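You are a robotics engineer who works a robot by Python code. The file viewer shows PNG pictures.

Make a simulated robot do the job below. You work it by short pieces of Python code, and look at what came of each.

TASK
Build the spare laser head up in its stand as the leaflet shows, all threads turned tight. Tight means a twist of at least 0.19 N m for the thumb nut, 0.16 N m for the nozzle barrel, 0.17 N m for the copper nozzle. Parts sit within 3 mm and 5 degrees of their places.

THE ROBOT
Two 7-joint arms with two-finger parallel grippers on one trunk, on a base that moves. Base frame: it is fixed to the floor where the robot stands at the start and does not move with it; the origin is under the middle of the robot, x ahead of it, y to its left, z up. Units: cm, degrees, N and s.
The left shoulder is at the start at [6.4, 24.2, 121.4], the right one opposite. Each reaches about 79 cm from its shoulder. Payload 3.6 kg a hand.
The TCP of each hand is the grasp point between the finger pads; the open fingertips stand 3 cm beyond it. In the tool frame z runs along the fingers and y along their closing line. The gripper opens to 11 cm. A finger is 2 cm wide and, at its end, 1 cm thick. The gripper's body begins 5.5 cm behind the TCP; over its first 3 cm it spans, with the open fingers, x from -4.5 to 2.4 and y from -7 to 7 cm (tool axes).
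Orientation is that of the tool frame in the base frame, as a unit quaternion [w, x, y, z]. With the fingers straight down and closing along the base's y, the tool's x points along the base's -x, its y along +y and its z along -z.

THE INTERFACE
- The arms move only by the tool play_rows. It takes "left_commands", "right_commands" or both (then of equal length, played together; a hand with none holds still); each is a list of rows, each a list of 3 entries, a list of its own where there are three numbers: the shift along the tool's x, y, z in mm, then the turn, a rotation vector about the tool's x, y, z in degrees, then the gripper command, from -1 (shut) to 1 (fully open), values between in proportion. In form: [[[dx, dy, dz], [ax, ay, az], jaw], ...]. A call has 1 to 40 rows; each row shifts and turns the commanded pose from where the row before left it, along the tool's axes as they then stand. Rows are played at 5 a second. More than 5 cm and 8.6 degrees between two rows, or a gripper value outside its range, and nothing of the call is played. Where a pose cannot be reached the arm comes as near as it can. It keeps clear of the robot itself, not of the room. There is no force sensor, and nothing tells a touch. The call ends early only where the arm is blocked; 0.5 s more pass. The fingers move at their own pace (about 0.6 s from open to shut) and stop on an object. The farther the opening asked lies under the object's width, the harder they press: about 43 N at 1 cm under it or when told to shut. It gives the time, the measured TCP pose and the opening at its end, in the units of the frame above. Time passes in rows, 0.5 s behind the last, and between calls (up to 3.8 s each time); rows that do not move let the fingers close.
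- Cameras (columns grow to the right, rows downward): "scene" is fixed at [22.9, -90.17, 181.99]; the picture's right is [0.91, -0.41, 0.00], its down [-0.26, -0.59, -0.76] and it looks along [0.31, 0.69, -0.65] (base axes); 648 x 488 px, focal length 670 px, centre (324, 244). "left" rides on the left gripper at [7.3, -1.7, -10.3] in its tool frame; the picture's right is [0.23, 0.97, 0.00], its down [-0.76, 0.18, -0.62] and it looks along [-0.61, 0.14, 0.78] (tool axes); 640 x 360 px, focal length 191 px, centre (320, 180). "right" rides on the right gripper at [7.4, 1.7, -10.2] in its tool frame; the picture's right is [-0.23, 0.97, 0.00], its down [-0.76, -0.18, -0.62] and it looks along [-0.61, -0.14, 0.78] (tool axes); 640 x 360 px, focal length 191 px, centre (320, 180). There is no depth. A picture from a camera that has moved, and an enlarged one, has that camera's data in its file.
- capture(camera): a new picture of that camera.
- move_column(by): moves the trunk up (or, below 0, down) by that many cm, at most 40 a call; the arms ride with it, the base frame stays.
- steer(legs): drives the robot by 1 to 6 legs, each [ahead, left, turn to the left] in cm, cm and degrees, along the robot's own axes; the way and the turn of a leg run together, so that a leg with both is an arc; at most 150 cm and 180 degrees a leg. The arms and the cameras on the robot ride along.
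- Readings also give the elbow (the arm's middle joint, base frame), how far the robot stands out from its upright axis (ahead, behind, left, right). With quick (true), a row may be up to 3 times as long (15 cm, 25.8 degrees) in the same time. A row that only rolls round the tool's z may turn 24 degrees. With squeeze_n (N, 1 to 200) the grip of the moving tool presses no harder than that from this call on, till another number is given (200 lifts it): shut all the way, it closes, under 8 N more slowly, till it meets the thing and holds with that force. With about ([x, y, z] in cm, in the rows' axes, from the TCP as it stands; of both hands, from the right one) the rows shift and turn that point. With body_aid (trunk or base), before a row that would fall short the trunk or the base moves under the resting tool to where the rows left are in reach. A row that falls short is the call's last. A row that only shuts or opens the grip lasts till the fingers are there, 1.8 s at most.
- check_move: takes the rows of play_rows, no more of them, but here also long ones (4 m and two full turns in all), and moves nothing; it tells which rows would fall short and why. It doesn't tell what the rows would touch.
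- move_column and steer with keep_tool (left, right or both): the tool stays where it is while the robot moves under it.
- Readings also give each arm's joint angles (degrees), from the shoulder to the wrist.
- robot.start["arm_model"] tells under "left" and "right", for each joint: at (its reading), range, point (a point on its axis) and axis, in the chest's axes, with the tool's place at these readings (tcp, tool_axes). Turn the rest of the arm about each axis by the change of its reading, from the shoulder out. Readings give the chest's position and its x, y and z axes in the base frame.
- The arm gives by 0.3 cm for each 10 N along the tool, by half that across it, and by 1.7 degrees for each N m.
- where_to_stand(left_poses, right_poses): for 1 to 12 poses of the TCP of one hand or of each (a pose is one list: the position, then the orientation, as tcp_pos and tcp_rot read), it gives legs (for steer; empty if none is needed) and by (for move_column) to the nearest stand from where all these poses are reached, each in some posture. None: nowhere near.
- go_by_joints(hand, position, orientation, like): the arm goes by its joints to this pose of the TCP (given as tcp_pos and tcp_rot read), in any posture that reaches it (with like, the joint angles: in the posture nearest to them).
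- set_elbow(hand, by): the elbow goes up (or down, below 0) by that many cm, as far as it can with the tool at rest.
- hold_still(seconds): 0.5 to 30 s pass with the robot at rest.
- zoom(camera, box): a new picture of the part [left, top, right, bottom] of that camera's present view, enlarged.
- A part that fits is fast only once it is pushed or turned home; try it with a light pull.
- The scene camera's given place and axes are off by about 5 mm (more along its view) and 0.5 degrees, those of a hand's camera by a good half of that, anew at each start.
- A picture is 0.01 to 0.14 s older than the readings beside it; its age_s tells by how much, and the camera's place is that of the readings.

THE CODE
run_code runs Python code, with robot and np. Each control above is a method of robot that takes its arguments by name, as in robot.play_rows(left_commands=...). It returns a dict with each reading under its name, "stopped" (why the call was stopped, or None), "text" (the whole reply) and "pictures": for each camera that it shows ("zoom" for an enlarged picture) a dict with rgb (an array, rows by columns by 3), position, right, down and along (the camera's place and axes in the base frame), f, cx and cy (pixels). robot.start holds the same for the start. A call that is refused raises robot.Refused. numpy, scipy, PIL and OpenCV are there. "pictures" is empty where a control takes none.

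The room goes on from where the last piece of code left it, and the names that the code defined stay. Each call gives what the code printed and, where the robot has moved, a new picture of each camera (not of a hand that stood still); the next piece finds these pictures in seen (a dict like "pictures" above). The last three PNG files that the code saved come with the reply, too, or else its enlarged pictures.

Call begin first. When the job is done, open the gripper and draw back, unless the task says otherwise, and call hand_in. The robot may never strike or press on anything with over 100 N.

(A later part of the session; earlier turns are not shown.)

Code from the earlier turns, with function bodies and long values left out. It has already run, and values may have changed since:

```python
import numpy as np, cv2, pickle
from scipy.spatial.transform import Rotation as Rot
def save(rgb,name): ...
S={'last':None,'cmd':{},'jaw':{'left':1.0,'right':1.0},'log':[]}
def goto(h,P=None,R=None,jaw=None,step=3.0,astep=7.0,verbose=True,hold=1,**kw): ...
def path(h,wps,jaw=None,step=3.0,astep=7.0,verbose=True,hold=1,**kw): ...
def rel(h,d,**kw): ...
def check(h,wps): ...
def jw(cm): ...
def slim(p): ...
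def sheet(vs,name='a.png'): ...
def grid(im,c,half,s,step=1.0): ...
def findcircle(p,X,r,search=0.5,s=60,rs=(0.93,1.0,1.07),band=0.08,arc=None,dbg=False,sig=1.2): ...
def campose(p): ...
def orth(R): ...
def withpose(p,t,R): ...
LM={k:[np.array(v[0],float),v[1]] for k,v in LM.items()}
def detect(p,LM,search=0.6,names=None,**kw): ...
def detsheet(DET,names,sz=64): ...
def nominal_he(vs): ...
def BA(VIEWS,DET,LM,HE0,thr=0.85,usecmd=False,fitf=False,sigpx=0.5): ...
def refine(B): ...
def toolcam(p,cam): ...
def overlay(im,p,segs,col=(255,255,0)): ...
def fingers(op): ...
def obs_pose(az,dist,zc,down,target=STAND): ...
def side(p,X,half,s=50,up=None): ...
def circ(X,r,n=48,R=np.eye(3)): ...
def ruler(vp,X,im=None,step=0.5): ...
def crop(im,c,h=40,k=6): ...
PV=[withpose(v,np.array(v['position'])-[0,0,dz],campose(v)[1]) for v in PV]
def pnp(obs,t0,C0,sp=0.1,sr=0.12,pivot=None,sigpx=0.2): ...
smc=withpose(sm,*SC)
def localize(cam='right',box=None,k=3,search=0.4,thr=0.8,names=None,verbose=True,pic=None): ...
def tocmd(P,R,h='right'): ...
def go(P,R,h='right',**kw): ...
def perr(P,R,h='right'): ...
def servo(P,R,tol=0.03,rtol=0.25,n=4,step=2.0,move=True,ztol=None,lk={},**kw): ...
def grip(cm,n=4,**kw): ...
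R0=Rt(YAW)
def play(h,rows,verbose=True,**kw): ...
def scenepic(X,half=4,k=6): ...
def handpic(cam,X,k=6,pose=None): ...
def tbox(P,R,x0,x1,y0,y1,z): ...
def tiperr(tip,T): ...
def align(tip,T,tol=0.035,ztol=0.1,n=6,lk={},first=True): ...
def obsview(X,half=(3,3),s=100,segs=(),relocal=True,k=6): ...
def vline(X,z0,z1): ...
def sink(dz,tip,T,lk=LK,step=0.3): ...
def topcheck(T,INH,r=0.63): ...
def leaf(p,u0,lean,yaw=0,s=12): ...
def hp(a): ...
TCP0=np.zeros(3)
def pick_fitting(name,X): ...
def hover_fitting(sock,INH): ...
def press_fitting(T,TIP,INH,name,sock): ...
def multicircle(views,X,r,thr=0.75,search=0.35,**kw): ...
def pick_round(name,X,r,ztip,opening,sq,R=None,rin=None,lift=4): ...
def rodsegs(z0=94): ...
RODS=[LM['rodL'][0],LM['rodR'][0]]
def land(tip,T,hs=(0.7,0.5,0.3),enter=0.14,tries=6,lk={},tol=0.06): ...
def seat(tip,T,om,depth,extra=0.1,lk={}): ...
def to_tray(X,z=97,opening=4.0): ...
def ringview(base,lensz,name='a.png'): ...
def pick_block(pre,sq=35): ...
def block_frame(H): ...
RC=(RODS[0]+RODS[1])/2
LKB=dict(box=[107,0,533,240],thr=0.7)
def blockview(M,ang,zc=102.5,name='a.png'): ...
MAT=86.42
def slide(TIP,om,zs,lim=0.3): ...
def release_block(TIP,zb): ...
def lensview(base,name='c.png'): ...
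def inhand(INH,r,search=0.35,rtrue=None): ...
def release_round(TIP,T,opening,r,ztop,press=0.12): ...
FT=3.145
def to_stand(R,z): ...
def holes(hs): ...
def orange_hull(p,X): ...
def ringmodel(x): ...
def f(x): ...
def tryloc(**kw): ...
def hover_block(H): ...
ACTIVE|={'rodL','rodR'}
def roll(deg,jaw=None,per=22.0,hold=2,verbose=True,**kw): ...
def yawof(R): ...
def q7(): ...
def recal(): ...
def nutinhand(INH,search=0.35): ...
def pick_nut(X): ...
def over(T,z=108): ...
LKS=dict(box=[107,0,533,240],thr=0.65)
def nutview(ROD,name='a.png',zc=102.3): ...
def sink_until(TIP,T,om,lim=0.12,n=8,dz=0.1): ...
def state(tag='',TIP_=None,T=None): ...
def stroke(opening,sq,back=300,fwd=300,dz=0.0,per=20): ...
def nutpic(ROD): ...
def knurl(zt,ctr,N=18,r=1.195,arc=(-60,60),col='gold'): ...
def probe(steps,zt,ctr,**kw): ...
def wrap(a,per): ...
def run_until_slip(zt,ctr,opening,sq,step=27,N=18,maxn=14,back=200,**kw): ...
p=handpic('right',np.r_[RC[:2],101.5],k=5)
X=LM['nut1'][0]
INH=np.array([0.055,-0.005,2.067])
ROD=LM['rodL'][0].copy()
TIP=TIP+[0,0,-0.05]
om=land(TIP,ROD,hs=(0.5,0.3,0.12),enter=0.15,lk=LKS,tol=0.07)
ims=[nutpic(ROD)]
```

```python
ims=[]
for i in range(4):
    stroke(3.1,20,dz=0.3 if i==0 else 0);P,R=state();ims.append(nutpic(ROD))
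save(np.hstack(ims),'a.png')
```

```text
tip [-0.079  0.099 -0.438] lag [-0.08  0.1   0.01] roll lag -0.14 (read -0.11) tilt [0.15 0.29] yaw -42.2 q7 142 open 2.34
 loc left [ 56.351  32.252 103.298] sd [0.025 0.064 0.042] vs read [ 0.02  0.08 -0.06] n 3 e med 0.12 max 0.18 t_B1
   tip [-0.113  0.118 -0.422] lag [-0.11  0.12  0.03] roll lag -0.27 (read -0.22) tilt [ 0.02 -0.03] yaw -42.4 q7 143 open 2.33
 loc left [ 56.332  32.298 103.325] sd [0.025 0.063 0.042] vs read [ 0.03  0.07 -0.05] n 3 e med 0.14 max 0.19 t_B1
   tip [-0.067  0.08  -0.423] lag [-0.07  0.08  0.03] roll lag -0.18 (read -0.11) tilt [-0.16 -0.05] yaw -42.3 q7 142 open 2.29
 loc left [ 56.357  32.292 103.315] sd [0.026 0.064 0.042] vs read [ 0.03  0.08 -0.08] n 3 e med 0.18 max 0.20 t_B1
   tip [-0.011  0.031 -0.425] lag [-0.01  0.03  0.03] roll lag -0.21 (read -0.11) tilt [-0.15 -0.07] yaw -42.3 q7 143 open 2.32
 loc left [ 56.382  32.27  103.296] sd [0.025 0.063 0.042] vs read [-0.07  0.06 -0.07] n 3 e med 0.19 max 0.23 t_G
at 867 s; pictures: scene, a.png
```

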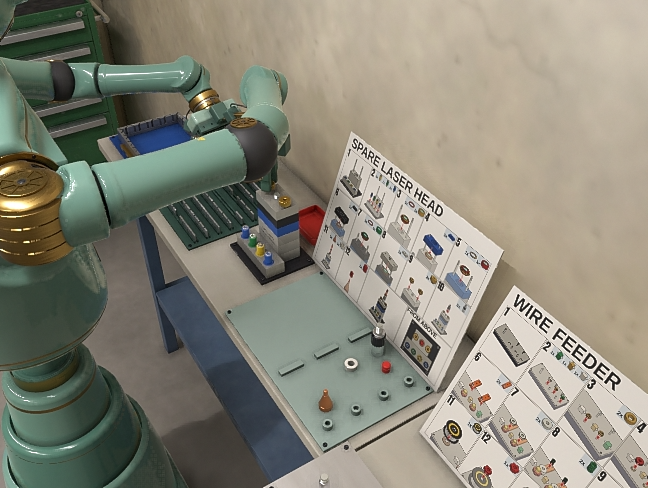

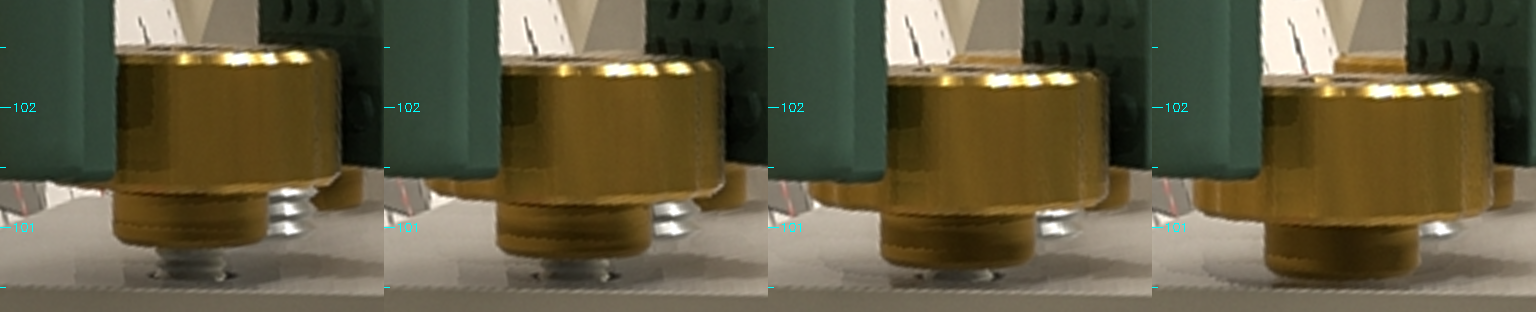

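```python
def tighten(zt,ctr,opening,back,steps,sq=200,**kw):
    grip(opening,4,verbose=False);roll(-back,verbose=False);grip(None,6,squeeze_n=sq,verbose=False)
    return probe([0]+steps,zt,ctr,**kw)
rel('right',[0.03,-0.06,-0.08],verbose=False)
tighten(102.1,ROD,3.1,180,[15]*12);
```

```text
step   0.0 yaw  137.80 rolllag -0.11 phase   3.46 amp 0.029 open 2.31
  step  15.0 yaw  123.10 rolllag  0.19 phase   0.15 amp 0.023 open 2.31
  step  15.0 yaw  107.77 rolllag -0.14 phase  -5.20 amp 0.023 open 2.31
  step  15.0 yaw   92.86 rolllag -0.05 phase   8.32 amp 0.023 open 2.31
  step  15.0 yaw   77.76 rolllag -0.15 phase   2.72 amp 0.029 open 2.31
  step  15.0 yaw   62.85 rolllag -0.06 phase   0.20 amp 0.029 open 2.31
  step  15.0 yaw   48.00 rolllag  0.09 phase  -6.75 amp 0.028 open 2.31
  step  15.0 yaw   32.89 rolllag -0.02 phase   9.01 amp 0.029 open 2.31
  step  15.0 yaw   18.04 rolllag  0.13 phase   2.12 amp 0.033 open 2.31
  step  15.0 yaw    2.95 rolllag  0.04 phase  -3.76 amp 0.028 open 2.31
  step  15.0 yaw  -12.08 rolllag  0.01 phase  -7.77 amp 0.027 open 2.28
  step  15.0 yaw  -27.16 rolllag -0.07 phase  -2.96 amp 0.028 open 2.23
  step  15.0 yaw  -42.07 rolllag  0.02 phase   9.77 amp 0.027 open 2.22
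at 889 s; pictures: scene, 2905_zoom.png, 2906_zoom.png, 2907_zoom.png
```

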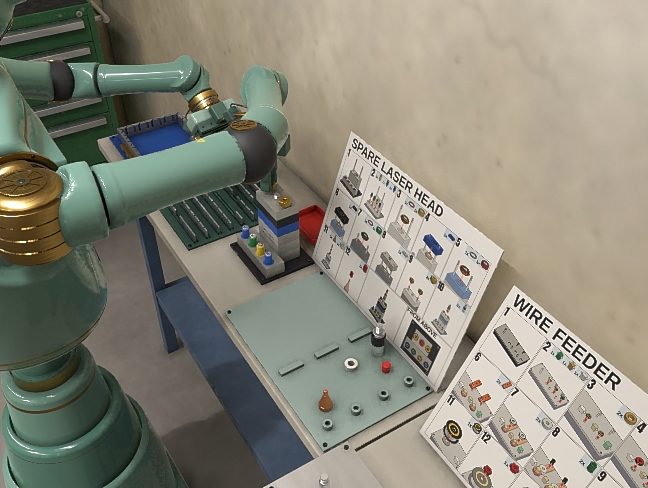

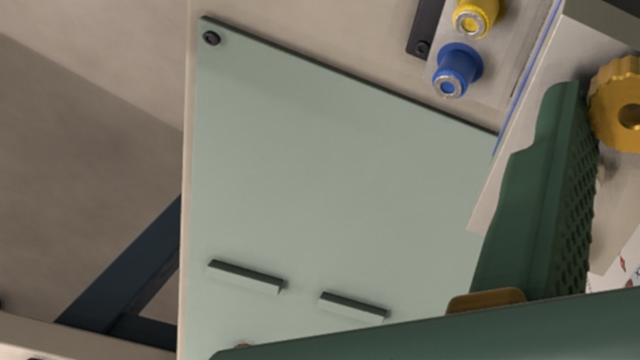

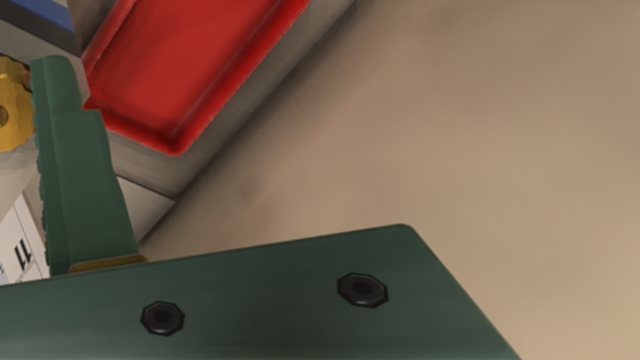

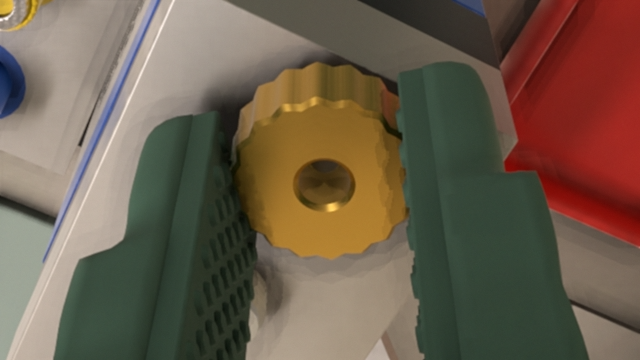

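```python
tighten(102.1,ROD,3.1,180,[8]*22);save(nutpic(ROD),'a.png')
```

```text
step   0.0 yaw  137.79 rolllag -0.12 phase  -9.82 amp 0.025 open 2.22
  step   8.0 yaw  130.20 rolllag  0.29 phase  -1.65 amp 0.031 open 2.22
  step   8.0 yaw  122.15 rolllag  0.24 phase   8.46 amp 0.027 open 2.22
  step   8.0 yaw  114.11 rolllag  0.20 phase  -4.30 amp 0.026 open 2.22
  step   8.0 yaw  105.98 rolllag  0.07 phase   3.86 amp 0.023 open 2.22
  step   8.0 yaw   97.93 rolllag  0.02 phase  -9.17 amp 0.031 open 2.22
  step   8.0 yaw   90.08 rolllag  0.17 phase  -1.03 amp 0.025 open 2.22
  step   8.0 yaw   82.08 rolllag  0.17 phase   6.60 amp 0.028 open 2.22
  step   8.0 yaw   74.07 rolllag  0.16 phase  -5.41 amp 0.026 open 2.22
  step   8.0 yaw   66.19 rolllag  0.28 phase   2.13 amp 0.026 open 2.22
  step   8.0 yaw   58.35 rolllag  0.44 phase   8.55 amp 0.022 open 2.23
  step   8.0 yaw   50.25 rolllag  0.34 phase  -2.91 amp 0.028 open 2.23
  step   8.0 yaw   42.45 rolllag  0.54 phase  -0.72 amp 0.013 open 2.23
  step   8.0 yaw   34.44 rolllag  0.53 phase  -7.57 amp 0.036 open 2.23
  step   8.0 yaw   26.48 rolllag  0.57 phase  -0.62 amp 0.018 open 2.26
  step   8.0 yaw   18.52 rolllag  0.60 phase   5.23 amp 0.030 open 2.26
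  step   8.0 yaw   10.31 rolllag  0.40 phase  -7.09 amp 0.027 open 2.27
  step   8.0 yaw    2.86 rolllag  0.95 phase  -0.12 amp 0.028 open 2.27
  step   8.0 yaw   -5.64 rolllag  0.45 phase   0.16 amp 0.028 open 2.29
  step   8.0 yaw  -13.95 rolllag  0.14 phase  -0.91 amp 0.028 open 2.28
  step   8.0 yaw  -22.23 rolllag -0.14 phase  -1.33 amp 0.028 open 2.27
  step   8.0 yaw  -29.44 rolllag  0.65 phase  -1.39 amp 0.026 open 2.24
  step   8.0 yaw  -37.39 rolllag  0.70 phase  -1.02 amp 0.027 open 2.26
 loc left [ 56.334  32.297 103.311] sd [0.026 0.065 0.042] vs read [-0.02  0.09 -0.06] n 3 e med 0.13 max 0.26 t_B1
at 918 s; pictures: scene, right, a.png
```

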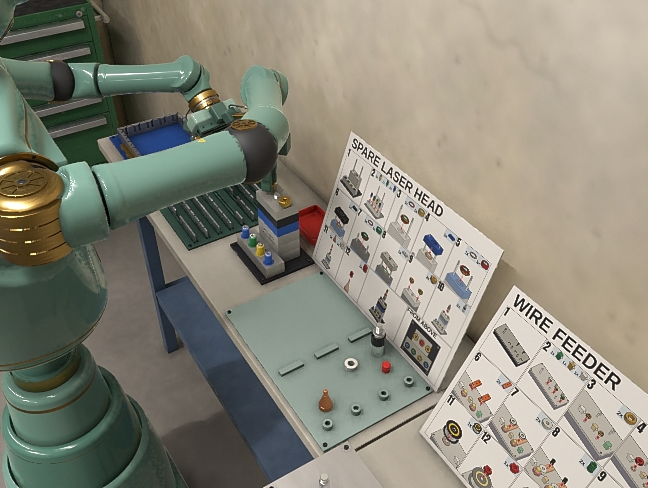

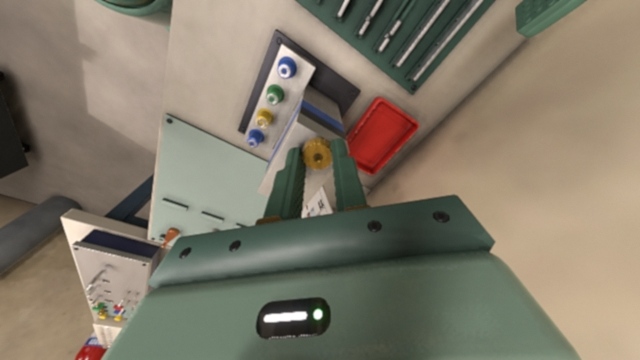

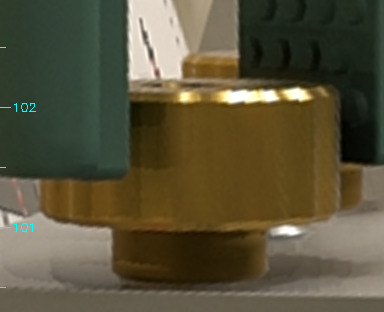

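```python
grip(3.2,4,verbose=False);rel('right',[0,0,2.5],step=1,hold=2,verbose=False)
roll(-140,verbose=False);localize(**LKS);recal()
ROD=LM['rodR'][0].copy()
align(TCP0,[ROD[0],ROD[1],106.5],tol=0.06,ztol=0.3,first=False,lk=LKS,n=3)
align(TCP0,[ROD[0],ROD[1],104.7],tol=0.05,ztol=0.08,first=False,lk=LKS,n=4)
grip(None,6,squeeze_n=200,verbose=False)
probe([0]+[6]*10,102.1,ROD)
grip(3.2,4,verbose=False);rel('right',[0,0,3],step=1,hold=2,verbose=False)
goto('right',[RC[0],RC[1],107.5],R0,hold=3);localize(**LKB);recal()
v1=handpic('right',np.r_[RC[:2],101.5],k=5);save(v1['rgb'],'a.png')
vp=obsview(np.r_[RC[:2],98],(5,5),60,k=4);save(vp['im'],'b.png')
```

```text
loc right [ 59.333  18.349 107.212] sd [0.025 0.024 0.028] vs read [-0.02  0.05  0.08] n 4 e med 0.29 max 0.54 t_B1
  tip err [-0.923  6.475  0.712]
  tip err [ 0.04  -0.084 -0.011]
  tip err [ 0.    -0.031  0.057]
  tip err [ 0.    -0.031  1.857]
  tip err [ 0.014  0.089 -0.01 ]
  tip err [ 0.045 -0.004  0.   ]
  step   0.0 yaw  102.06 rolllag  0.15 phase  -4.94 amp 0.029 open 2.33
  step   6.0 yaw   96.20 rolllag  0.29 phase  -6.62 amp 0.027 open 2.30
  step   6.0 yaw   90.31 rolllag  0.40 phase  -6.10 amp 0.027 open 2.23
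  step   6.0 yaw   84.99 rolllag  1.08 phase  -4.27 amp 0.027 open 2.23
  step   6.0 yaw   78.69 rolllag  0.77 phase  -6.41 amp 0.028 open 2.26
  step   6.0 yaw   72.43 rolllag  0.52 phase  -5.19 amp 0.027 open 2.33
  step   6.0 yaw   66.59 rolllag  0.68 phase  -5.37 amp 0.027 open 2.33
  step   6.0 yaw   59.88 rolllag -0.03 phase  -5.86 amp 0.028 open 2.30
  step   6.0 yaw   54.11 rolllag  0.20 phase  -5.82 amp 0.027 open 2.23
  step   6.0 yaw   48.64 rolllag  0.73 phase  -6.08 amp 0.028 open 2.23
  step   6.0 yaw   42.56 rolllag  0.65 phase  -5.89 amp 0.029 open 2.25
right t=942.4 pos=[ 59.83  15.09 107.43] d=[ 0.033 -0.061 -0.07 ] drot=[0.11 0.12 0.  ] open=3.16 q=[91, 11, -91, 72, 122, -106, 97]
 loc right [ 59.786  15.217 107.534] sd [0.024 0.024 0.029] vs read [-0.04  0.13  0.1 ] n 4 e med 0.19 max 0.58 t_Y
 loc left [ 56.336  32.251 103.314] sd [0.025 0.063 0.042] vs read [-0.    0.05 -0.07] n 3 e med 0.13 max 0.15 t_G
at 942 s; pictures: scene, right, a.png, b.png
```

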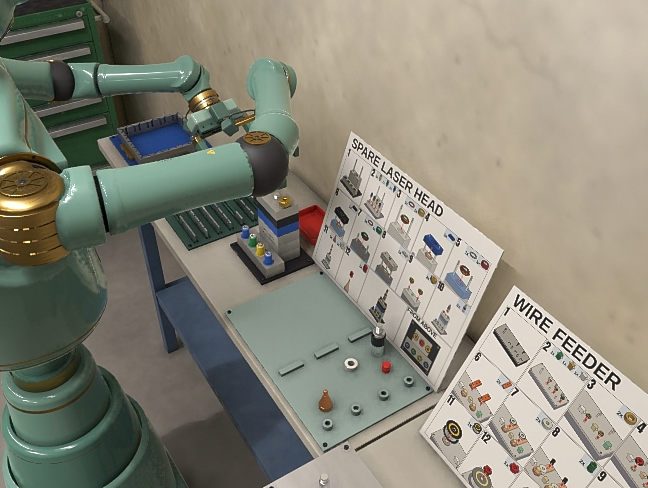

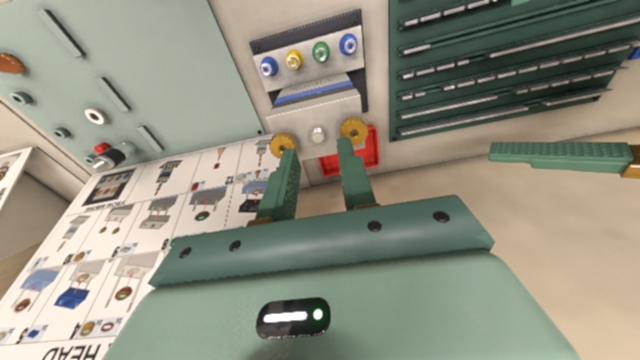

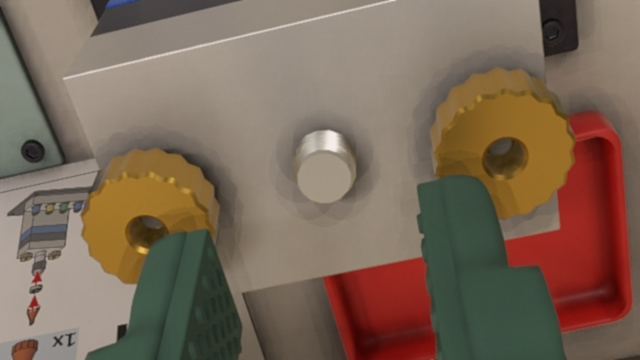

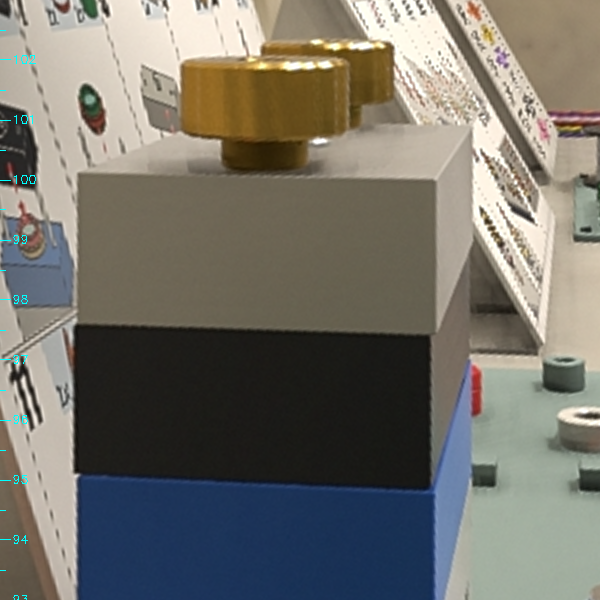

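```python
goto('right',[57,5,108],R0,hold=1)
P,R=obs_pose(42,30,105,36);print(P)
c=S['cmd']['left'];check('left',[(c[0]+[0,1,2],None),((c[0]+P)/2+[-2,2,2],Rot.from_rotvec(0.5*Rot.from_matrix(R@c[1].T).as_rotvec()).as_matrix()@c[1]),(P,R)])
path('left',[(c[0]+[0,1,2],None),((c[0]+P)/2+[-2,2,2],Rot.from_rotvec(0.5*Rot.from_matrix(R@c[1].T).as_rotvec()).as_matrix()@c[1]),(P,R)],hold=3,step=2,astep=4)
localize('left',names=['t_B1','t_G','t_B2','t_Y'],thr=0.6,box=[160,0,480,180]);print({k:(round(d['inl'],2),round(d['r'],3)) for k,d in S['pic_left']['det'].items()})
save(S['pic_left']['rgb'],'a.png')
ST=np.r_[RC[:2],101.45]
vp=obsview(ST,(4,2),120,[circ(ST,0.5),vline(ST,100.6,101.45)]+[circ(np.r_[Rd[:2],102.18],1.2) for Rd in RODS],relocal=False);save(vp['im'],'b.png')
```

```text
right t=943.7 pos=[ 56.91   4.89 108.  ] d=[-0.09 -0.11  0.  ] drot=[0.22 0.13 0.  ] open=3.16 q=[92, 32, -91, 96, 122, -106, 100]
[ 47.593  27.637 104.852]
every row is in reach
left t=946.8 pos=[ 47.54  27.63 104.9 ] d=[-0.053 -0.007  0.048] drot=[-0.08 -0.19 -0.09] open=11.01 q=[37, 52, -54, 130, 56, -55, 34]
 loc left [ 47.584  27.694 104.881] sd [0.048 0.044 0.04 ] vs read [ 0.04  0.06 -0.02] n 2 e med 0.08 max 0.08 t_B1
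{'t_B2': (0.49, np.float64(0.664)), 't_Y': (0.6, np.float64(0.67)), 't_G': (0.96, np.float64(0.634)), 't_B1': (0.93, np.float64(0.633))}
at 947 s; pictures: scene, right, left, a.png, b.png
```

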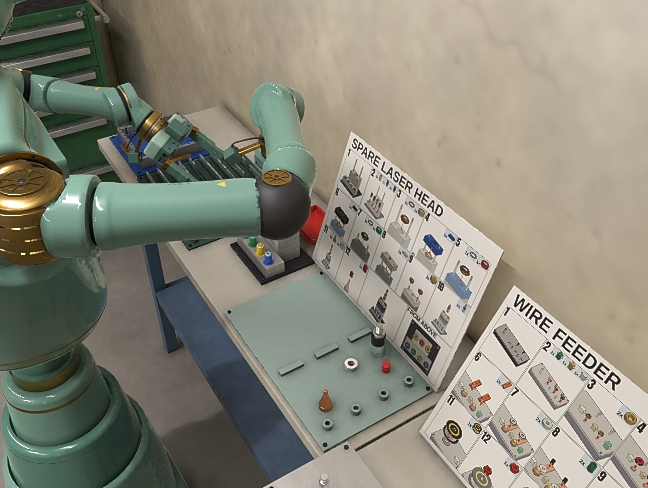

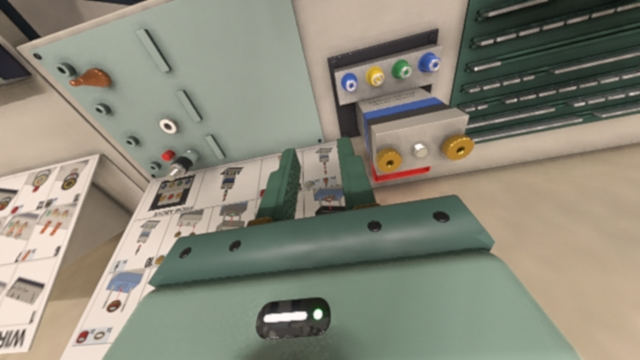

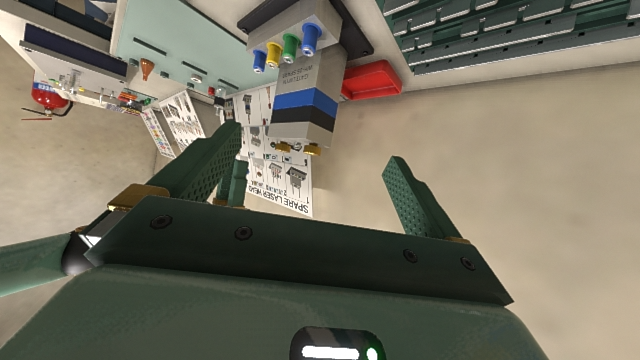

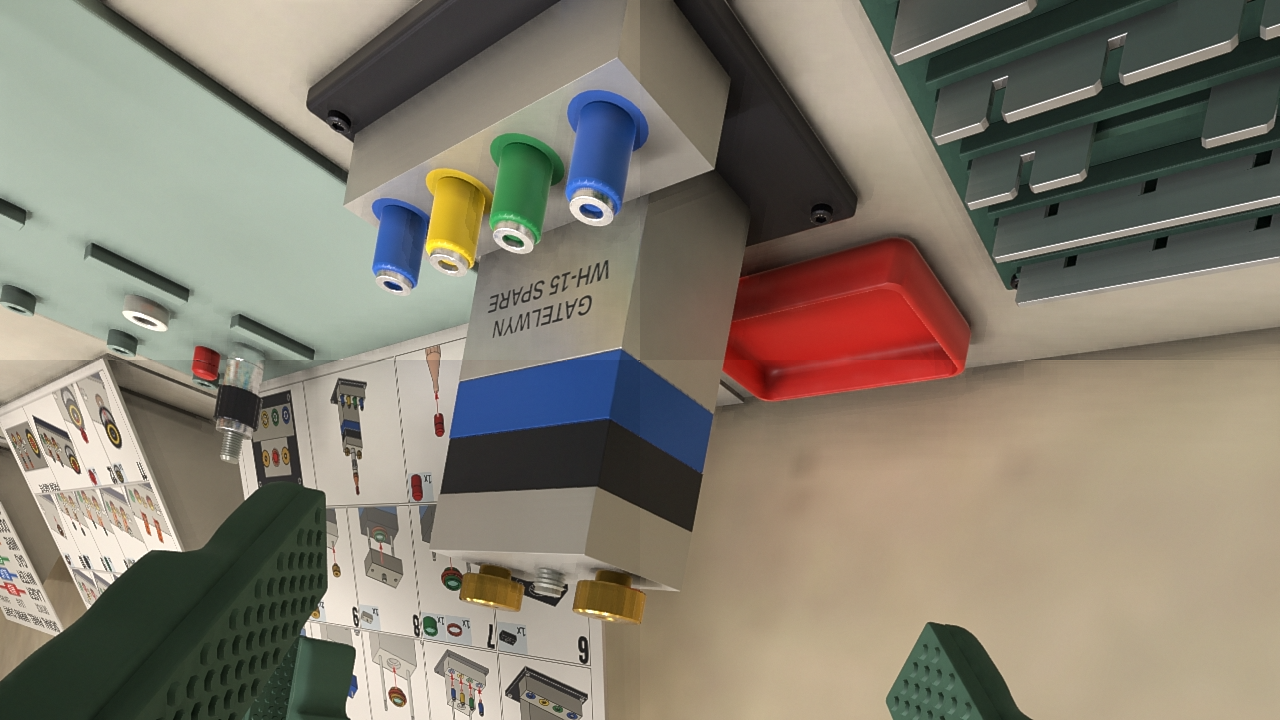

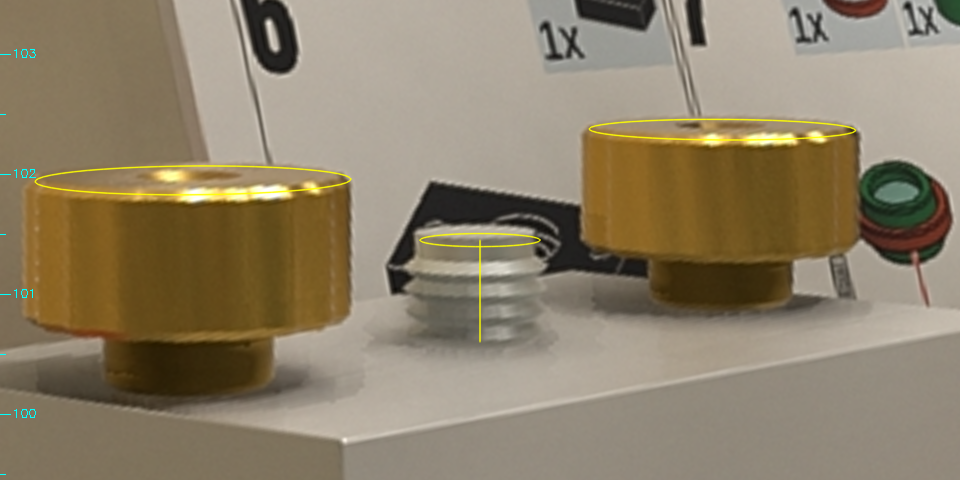

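```python
d=findcircle(v1,np.r_[RC[:2],101.52],0.51,0.2,band=0.04);print('stud',d['C'],d['r'],d['inl'])
localize(**LKB);v4=handpic('right',ST);d4=findcircle(v4,np.r_[RC[:2],101.52],0.51,0.2,band=0.04);print('stud',d4['C'],d4['r'],d4['inl'])
o=multicircle([PV[i] for i in (0,3,4,7,9,10)]+[smc],[65.6,-20,94.2],0.45,thr=0.55,search=0.6,band=0.05);print(o)
XB=o[0]
pl=handpic('left',XB-[0,0,4]);vp=side(pl,np.r_[XB[:2],90.3],(2.5,4.5),80);im1=ruler(vp,XB,overlay(vp['rgb'],vp,[vline(XB,86.42,XB[2]),circ(np.r_[XB[:2],MAT],1.12)]))
vp=side(smc,np.r_[XB[:2],90.3],(2.5,4.5),80);im2=ruler(vp,XB,overlay(vp['rgb'],vp,[vline(XB,86.42,XB[2]),circ(np.r_[XB[:2],MAT],1.12)]))
save(np.hstack([im1,im2]),'a.png')
```

```text
stud [ 59.784  15.197 101.52 ] 0.5025412704475316 0.7777777777777778
 loc right [ 56.947   4.861 107.989] sd [0.027 0.023 0.037] vs read [ 0.05  0.02 -0.02] n 4 e med 0.26 max 0.30 t_B1
stud [ 59.789  15.211 101.52 ] 0.49930510282725105 1.0
(array([ 65.58 , -19.748,  94.144]), 0.5008308487083599, 7, 0.010132911930828825)
at 947 s; pictures: a.png
```

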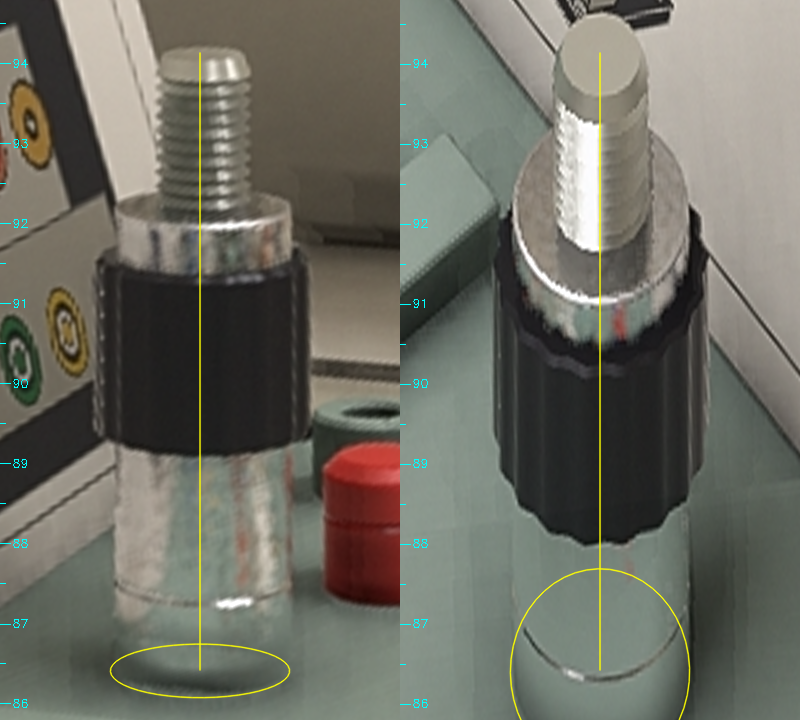

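```python
STUD=np.array([59.787,15.205,101.52])
path('right',[([55,-6,106],R0),([60,XB[1],102],R0),([XB[0],XB[1],99.5],R0)],jaw=jw(3.8),hold=3)
localize();recal()
d=findcircle(handpic('right',XB),XB,0.5,0.3,band=0.04);print(d['C'],d['r'],d['inl'])
Z=89.4+FT
align(TCP0,[XB[0],XB[1],96.0],tol=0.1,ztol=0.3,first=False)
align(TCP0,[XB[0],XB[1],Z+0.3],tol=0.06,ztol=0.3,first=False)
align(TCP0,[XB[0],XB[1],Z],tol=0.03,ztol=0.12,first=False,n=6)
grip(None,7,squeeze_n=200);P,R=localize()
def barhand(h):
    P,R=S['true_right'];X=P+R@h;p=handpic('right',X+[0,0,-1.5]);d=findcircle(p,X,0.5,0.6,band=0.04,dbg=True);o=R.T@(d['C']-P);print('  stud in hand',o,'r %.3f'%d['r'],d['inl']);return o,p
INH,p=barhand(R.T@(XB-P));save(p['rgb'],'a.png')
rel('right',[0,0,1.5],step=0.4,hold=0,verbose=False);rel('right',[0,0,3.5],step=0.8,hold=2)
localize();h,p=barhand(INH);save(p['rgb'],'b.png')
```

```text
right t=950.2 pos=[ 65.5  -19.93  99.39] d=[-0.08  -0.182 -0.11 ] drot=[0.22 0.13 0.  ] open=3.80 q=[77, 53, -85, 76, 112, -96, 54]
 loc right [ 65.509 -19.896  99.469] sd [0.018 0.018 0.021] vs read [0.01 0.03 0.08] n 4 e med 0.17 max 0.25 c_y
[ 65.575 -19.739  94.144] 0.49810226135053604 0.9444444444444444
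  tip err [-0.071 -0.149  3.469]
  tip err [ 0.008 -0.011 -0.108]
  tip err [ 0.008 -0.011  3.047]
  tip err [ 0.051  0.055 -0.039]
  tip err [ 0.054 -0.035  0.027]
  tip err [ 0.054 -0.035  0.327]
  tip err [-0.003  0.011 -0.045]
right t=956.7 pos=[ 65.57 -19.72  92.42] d=[ 0.103  0.037 -0.245] drot=[0.21 0.24 0.  ] open=2.60 q=[70, 49, -85, 69, 105, -86, 48]
 loc right [ 65.528 -19.686  92.536] sd [0.008 0.008 0.018] vs read [-0.04  0.03  0.12] n 4 e med 0.19 max 0.31 c_y
  stud in hand [-0.005  0.006 -1.607] r 0.497 0.9027777777777778
right t=959.5 pos=[ 65.42 -19.73  97.5 ] d=[-0.047  0.027 -0.165] drot=[0.21 0.24 0.  ] open=2.60 q=[75, 52, -84, 75, 109, -94, 53]
 loc right [ 65.54  -19.79   97.584] sd [0.015 0.015 0.021] vs read [ 0.12 -0.06  0.08] n 4 e med 0.17 max 0.41 c_y
  stud in hand [-0.006  0.003 -1.607] r 0.497 0.9861111111111112
at 960 s; pictures: scene, right, a.png, b.png
```

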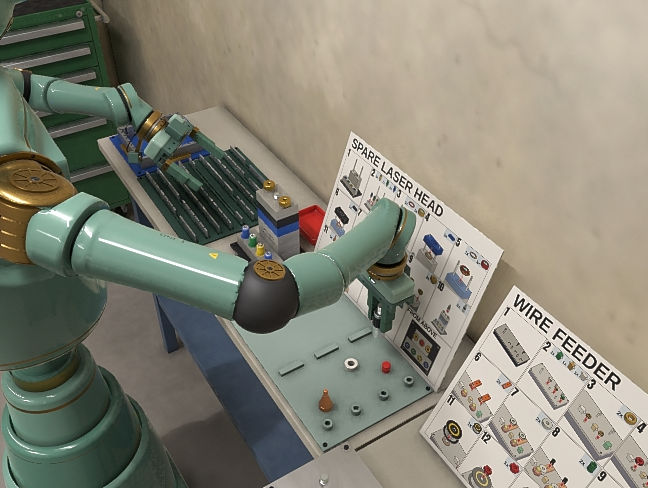

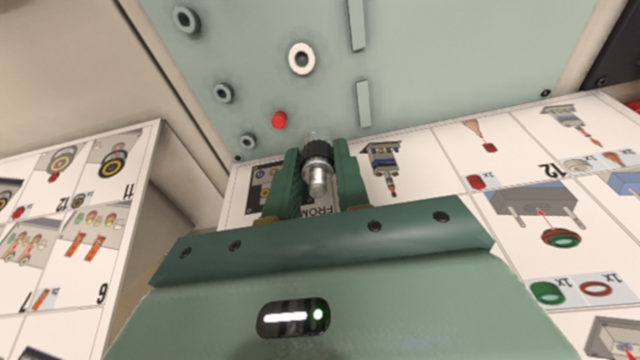

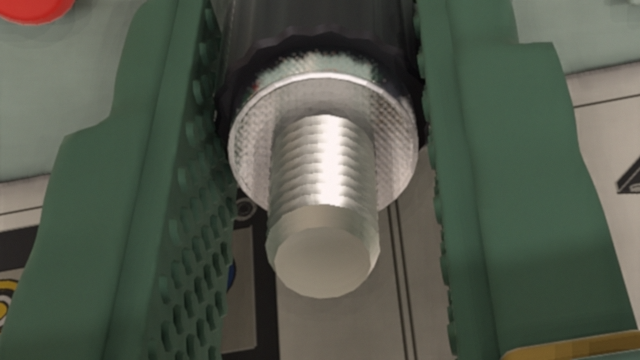

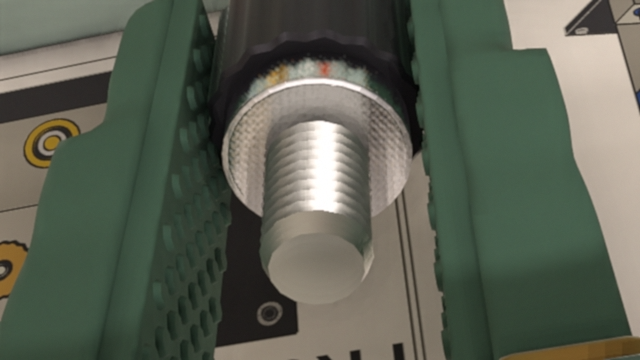

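```python
INH=h;TIP=np.array([-0.006,-0.012,INH[2]+7.72])
path('right',[([61,-18,104],R0),([57,-4,111],R0),([STUD[0],STUD[1],111],R0)],hold=2,step=1.5)
localize(**LKS);recal();barhand(INH)
def barview(T,r=1.1,hh=3.0,zc=None):
    P,R=S['true_right'];X=P+R@TIP
    vp=obsview(np.r_[T[:2],zc or T[2]+1.7],(2.2,2.8),120,[vline(T,T[2]-0.9,T[2]),[X,X-R[:,2]*hh],circ(X,r)]);return vp['im']
ims=[]
roll(-42);align(TIP,STUD+[0,0,1.2],tol=0.06,ztol=0.2,n=3,lk=LKS);ims.append(barview(STUD));print(tiperr(TIP,STUD))
roll(-90);localize(**LKS);ims.append(barview(STUD));print(tiperr(TIP,STUD));barhand(INH)
save(np.hstack(ims),'a.png')
```

```text
right t=966.1 pos=[ 59.79  15.19 111.  ] d=[ 0.003 -0.015  0.   ] drot=[0.22 0.13 0.  ] open=2.60 q=[95, 11, -90, 72, 126, -109, 98]
 loc right [ 59.829  15.265 111.08 ] sd [0.029 0.029 0.034] vs read [0.04 0.08 0.08] n 4 e med 0.17 max 0.55 t_Y
  stud in hand [-0.006  0.003 -1.607] r 0.495 0.9583333333333334
right t=967.3 pos=[ 59.78  15.04 110.99] d=[-0.049 -0.225 -0.09 ] drot=[ 0.   -0.   -0.01] open=2.60 q=[90, 11, -84, 72, 124, -116, 60]
 loc right [ 59.791  15.199 111.113] sd [0.029 0.029 0.035] vs read [0.01 0.16 0.12] n 4 e med 0.20 max 0.42 t_Y
  tip err [ 0.016 -0.001  2.281]
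  tip err [ 0.09  -0.086  0.017]
  tip err [ 0.038  0.081 -0.005]
 loc left [ 47.554  27.687 104.884] sd [0.048 0.043 0.04 ] vs read [ 0.    0.05 -0.01] n 3 e med 0.10 max 4.65 t_Y
[0.038 0.081 1.195]
right t=971.1 pos=[ 59.82  15.27 108.74] d=[ 0.097 -0.083 -0.042] drot=[-0.07  0.15 -0.04] open=2.60 q=[79, 8, -69, 72, 116, -128, -26]
 loc right [ 59.844  15.301 108.732] sd [0.038 0.027 0.076] vs read [ 0.02  0.03 -0.01] n 1 e med 0.01 max 0.01 t_B2
 loc left [ 47.561  27.693 104.885] sd [0.048 0.044 0.04 ] vs read [ 0.    0.05 -0.  ] n 3 e med 0.12 max 4.63 t_Y
[0.046 0.103 1.1  ]
  stud in hand [-0.01   0.003 -1.607] r 0.498 0.9027777777777778
at 971 s; pictures: scene, right, a.png
```

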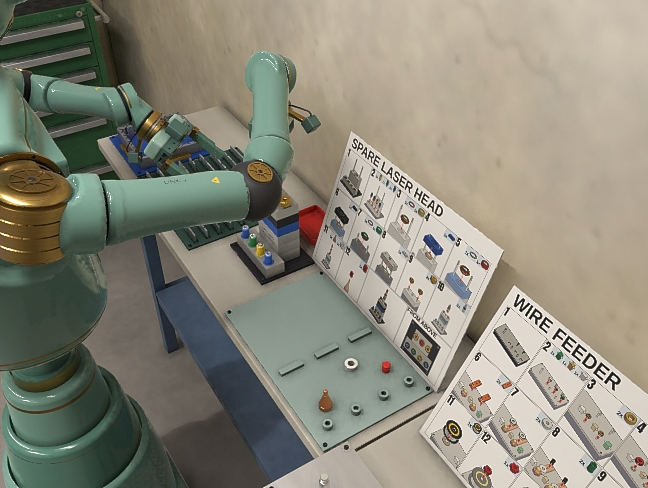

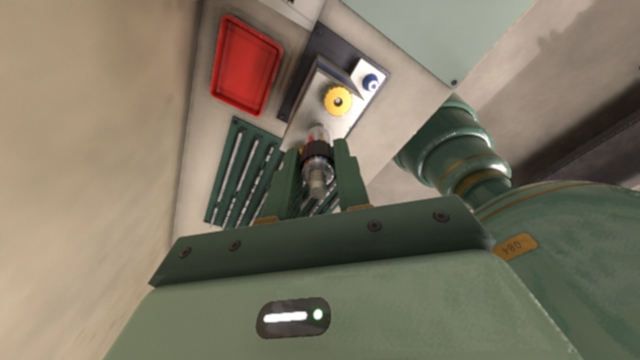

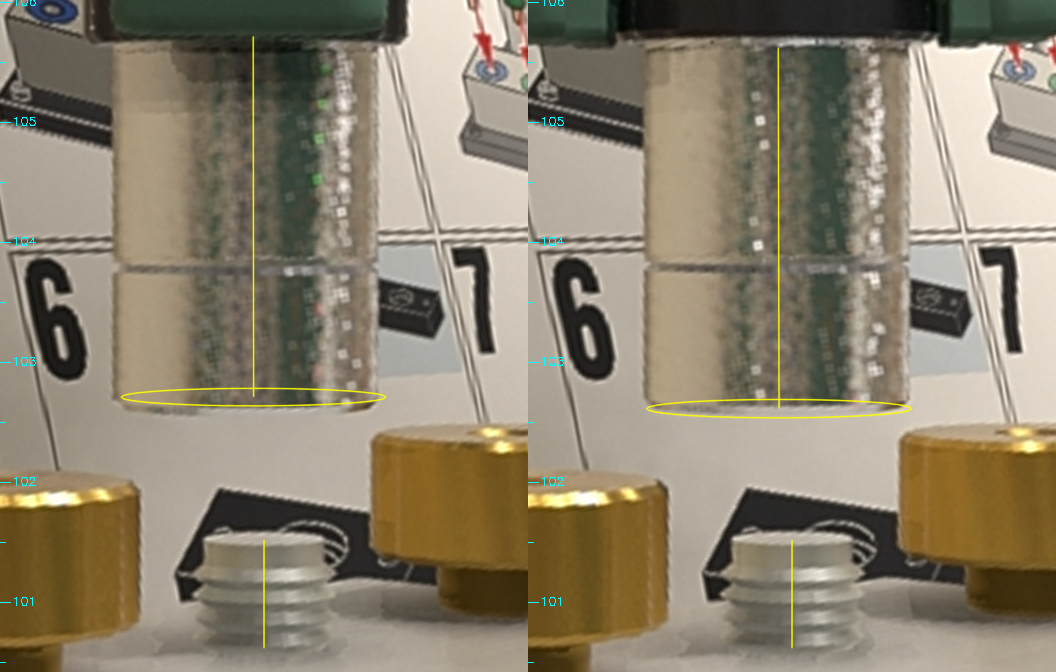

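```python
TIP=TIP+[-0.035,0,0.03];ROD=STUD
roll(90,verbose=False)
om=land(TIP,STUD,hs=(0.8,0.5,0.3,0.12),enter=0.15,lk=LKS,tol=0.08)
sink_until(TIP,STUD,om,lim=0.15,dz=0.12)
save(barview(STUD,zc=102.7),'a.png');barhand(INH);
```

```text
h 0.8 err [0.024 0.059 0.808]
  h 0.5 err [-0.062  0.021  0.525]
  h 0.3 err [-0.013  0.039  0.311]
  h 0.12 err [0.043 0.058 0.103]
  try 0 err [-0.057  0.005 -0.164] lag [-0.06  0.01 -0.01]
  tip [-0.044 -0.074 -0.247] lag [-0.04 -0.07  0.02]
  tip [-0.066 -0.036 -0.345] lag [-0.07 -0.04  0.05]
  tip [-0.066 -0.036 -0.342] lag [-0.07 -0.04  0.17]
 loc left [ 47.542  27.699 104.873] sd [0.048 0.043 0.04 ] vs read [ 0.04  0.07 -0.03] n 3 e med 0.07 max 4.62 t_Y
  stud in hand [ 0.007  0.007 -1.607] r 0.495 0.9722222222222222
at 980 s; pictures: scene, right, a.png
```

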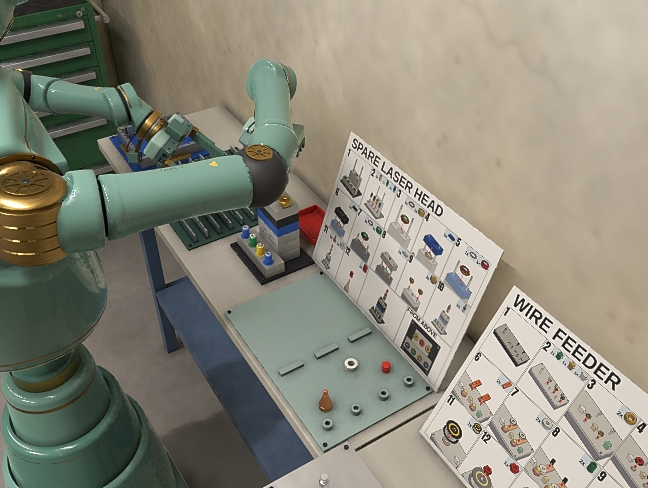

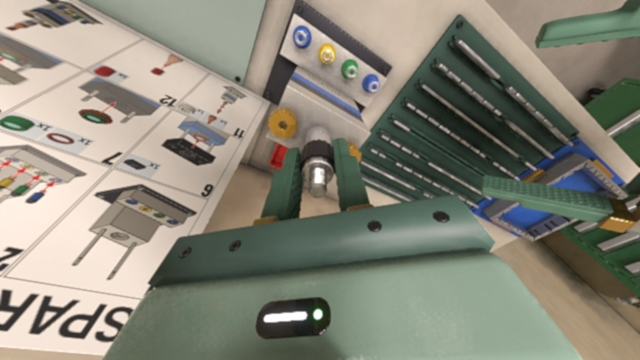

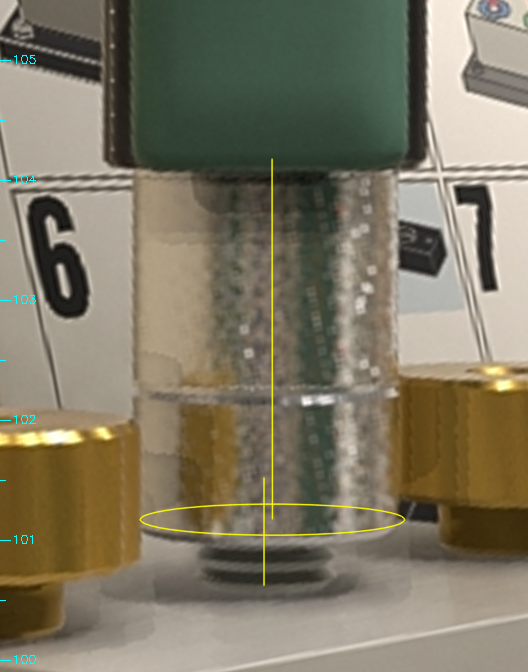

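```python
rel('right',[0.02,0,0.27],verbose=False);roll(-(q7()+140),verbose=False);print(q7())
rel('right',[0,0,-0.3],verbose=False,step=0.15)
def barpic():
    vp=obsview(np.r_[STUD[:2],101.6],(1.6,1.3),120);return vp['im']
ims=[barpic()]
roll(290,per=12,verbose=False);state();ims.append(barpic());barhand(INH)
save(np.hstack(ims),'a.png')
```

```text
-129.0
 loc left [ 47.529  27.739 104.899] sd [0.048 0.043 0.04 ] vs read [ 0.04  0.07 -0.01] n 3 e med 0.05 max 4.59 t_Y
   tip [-0.037 -0.035 -0.271] lag [-0.06 -0.04  0.27] roll lag 0.18 (read 0.20) tilt [-0.18 -0.03] yaw -42.1 q7 142 open 2.49
 loc left [ 47.536  27.689 104.901] sd [0.048 0.043 0.04 ] vs read [ 0.04  0.07 -0.02] n 3 e med 0.04 max 4.56 t_Y
  stud in hand [ 0.218  0.044 -1.607] r 0.481 0.9166666666666666
at 989 s; pictures: scene, right, a.png
```

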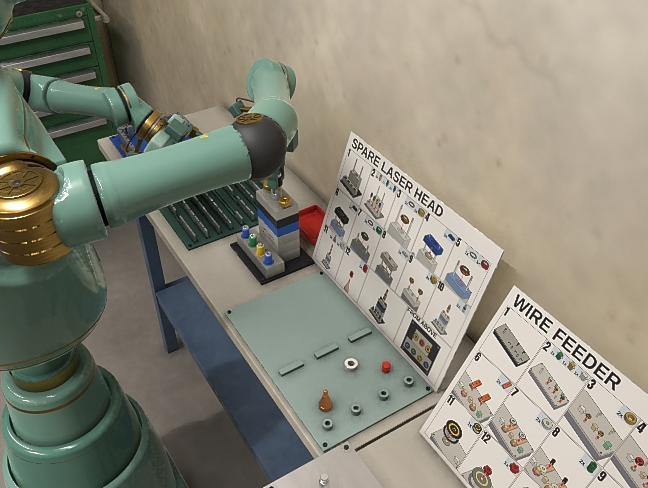

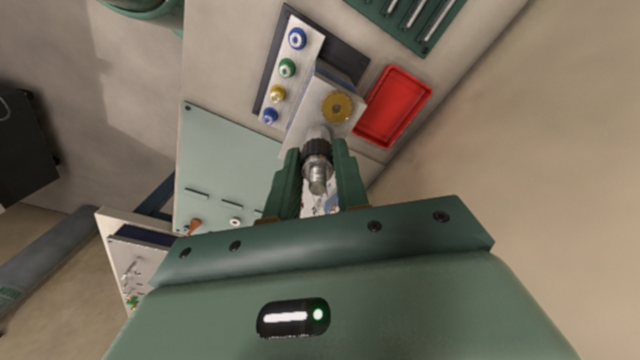

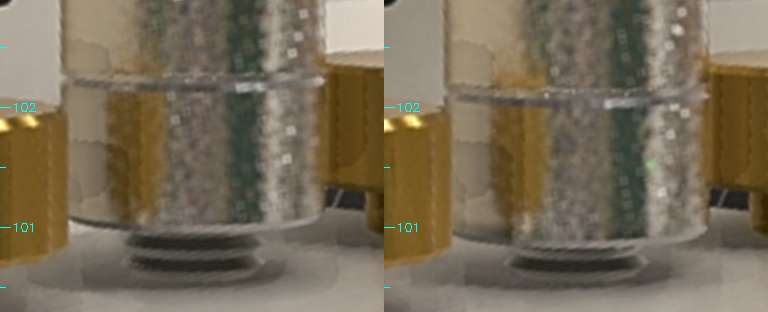

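```python
ims=[]
for i in range(2):
    stroke(3.5,25,back=300,fwd=300);state();ims.append(barpic())
save(np.hstack(ims),'a.png');P,R=S['true_right'];save(handpic('right',P+[0,0,-1])['rgb'],'b.png')
```

```text
tip [ 0.042 -0.055 -0.657] lag [ 0.02 -0.06 -0.12] roll lag -0.03 (read -0.06) tilt [-0.13  0.08] yaw -42.3 q7 142 open 2.60
 loc left [ 47.552  27.712 104.88 ] sd [0.048 0.044 0.04 ] vs read [ 0.    0.05 -0.  ] n 3 e med 0.11 max 4.64 t_Y
   tip [ 0.043 -0.075 -0.714] lag [ 0.02 -0.08 -0.17] roll lag 0.01 (read -0.02) tilt [-0.27  0.24] yaw -42.3 q7 142 open 2.56
 loc left [ 47.581  27.727 104.861] sd [0.048 0.044 0.04 ] vs read [ 0.02  0.07 -0.02] n 3 e med 0.13 max 4.65 t_Y
at 1009 s; pictures: scene, right, a.png, b.png
```

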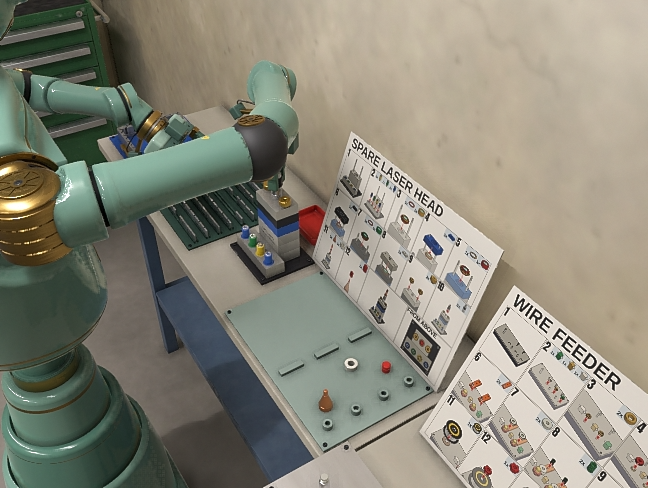

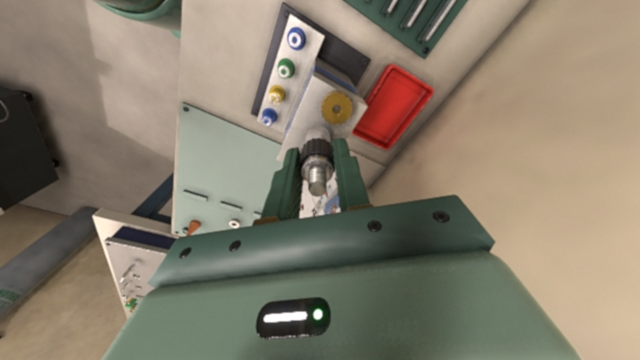

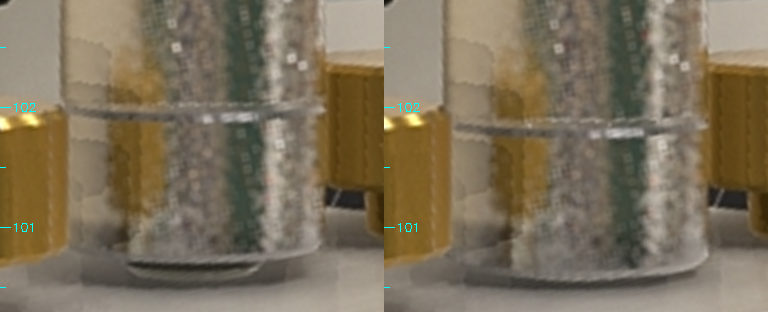

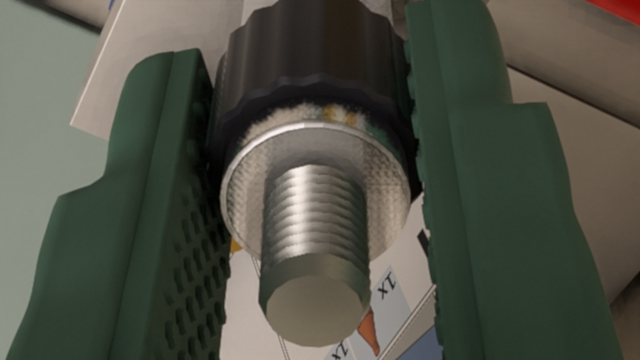

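```python
import inspect
state('now')
vp=obsview(np.r_[STUD[:2],104.5],(4,5),70)
save(vp['im'],'a.png')
p=robot.capture(camera='right')['pictures']['right']
save(p['rgb'],'b.png')
print(LKS)
```

```text
now tip [ 0.042 -0.076 -0.718] lag [ 0.02 -0.08 -0.18] roll lag 0.01 (read -0.02) tilt [-0.27  0.24] yaw -42.3 q7 142 open 2.56
 loc left [ 47.582  27.727 104.861] sd [0.048 0.044 0.04 ] vs read [ 0.02  0.07 -0.02] n 3 e med 0.13 max 4.62 t_Y
{'box': [107, 0, 533, 240], 'thr': 0.65}
at 1009 s; pictures: a.png, b.png
```

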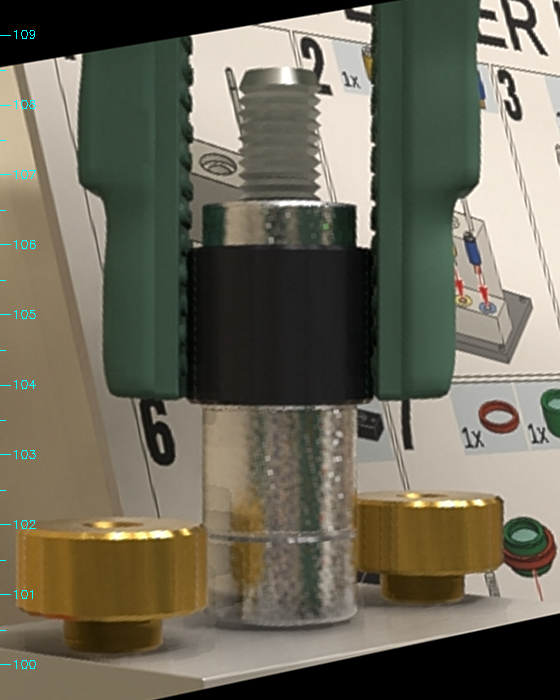

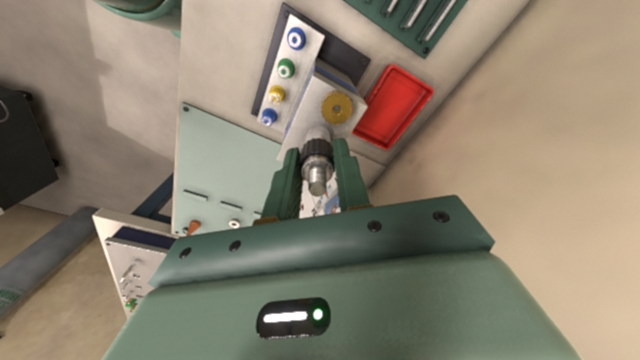

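```python
grip(3.6,4,verbose=False);roll(-160,verbose=False)
grip(None,6,squeeze_n=200,verbose=False)
state('gripped')
for a in [30,30,30,30,30]:
    roll(a,per=10,hold=3,verbose=False);state('+%d'%a)
save(barpic(),'a.png')
```

```text
gripped tip [ 0.039 -0.119 -0.52 ] lag [ 0.02 -0.12  0.02] roll lag 0.27 (read 0.28) tilt [-0.25 -0.29] yaw 118.0 q7 -8 open 2.52
  +30 tip [-0.01  -0.066 -0.565] lag [-0.03 -0.07 -0.03] roll lag -0.04 (read 0.02) tilt [-0.16 -0.14] yaw 87.7 q7 21 open 2.46
  +30 tip [-0.043 -0.048 -0.56 ] lag [-0.06 -0.05 -0.02] roll lag -0.09 (read -0.07) tilt [-0.11 -0.05] yaw 57.6 q7 50 open 2.46
  +30 tip [-0.053 -0.031 -0.572] lag [-0.07 -0.03 -0.03] roll lag -0.07 (read -0.05) tilt [-0.11 -0.  ] yaw 27.6 q7 78 open 2.46
  +30 tip [-0.078 -0.001 -0.581] lag [-0.1  -0.   -0.04] roll lag 0.05 (read 0.11) tilt [-0.1  -0.08] yaw -2.2 q7 106 open 2.46
  +30 tip [-0.097  0.044 -0.649] lag [-0.12  0.04 -0.11] roll lag -0.38 (read -0.34) tilt [-0.03  0.02] yaw -32.7 q7 134 open 2.46
 loc left [ 47.526  27.727 104.899] sd [0.048 0.044 0.04 ] vs read [ 0.01  0.06 -0.  ] n 3 e med 0.09 max 4.67 t_Y
at 1020 s; pictures: scene, right, a.png
```

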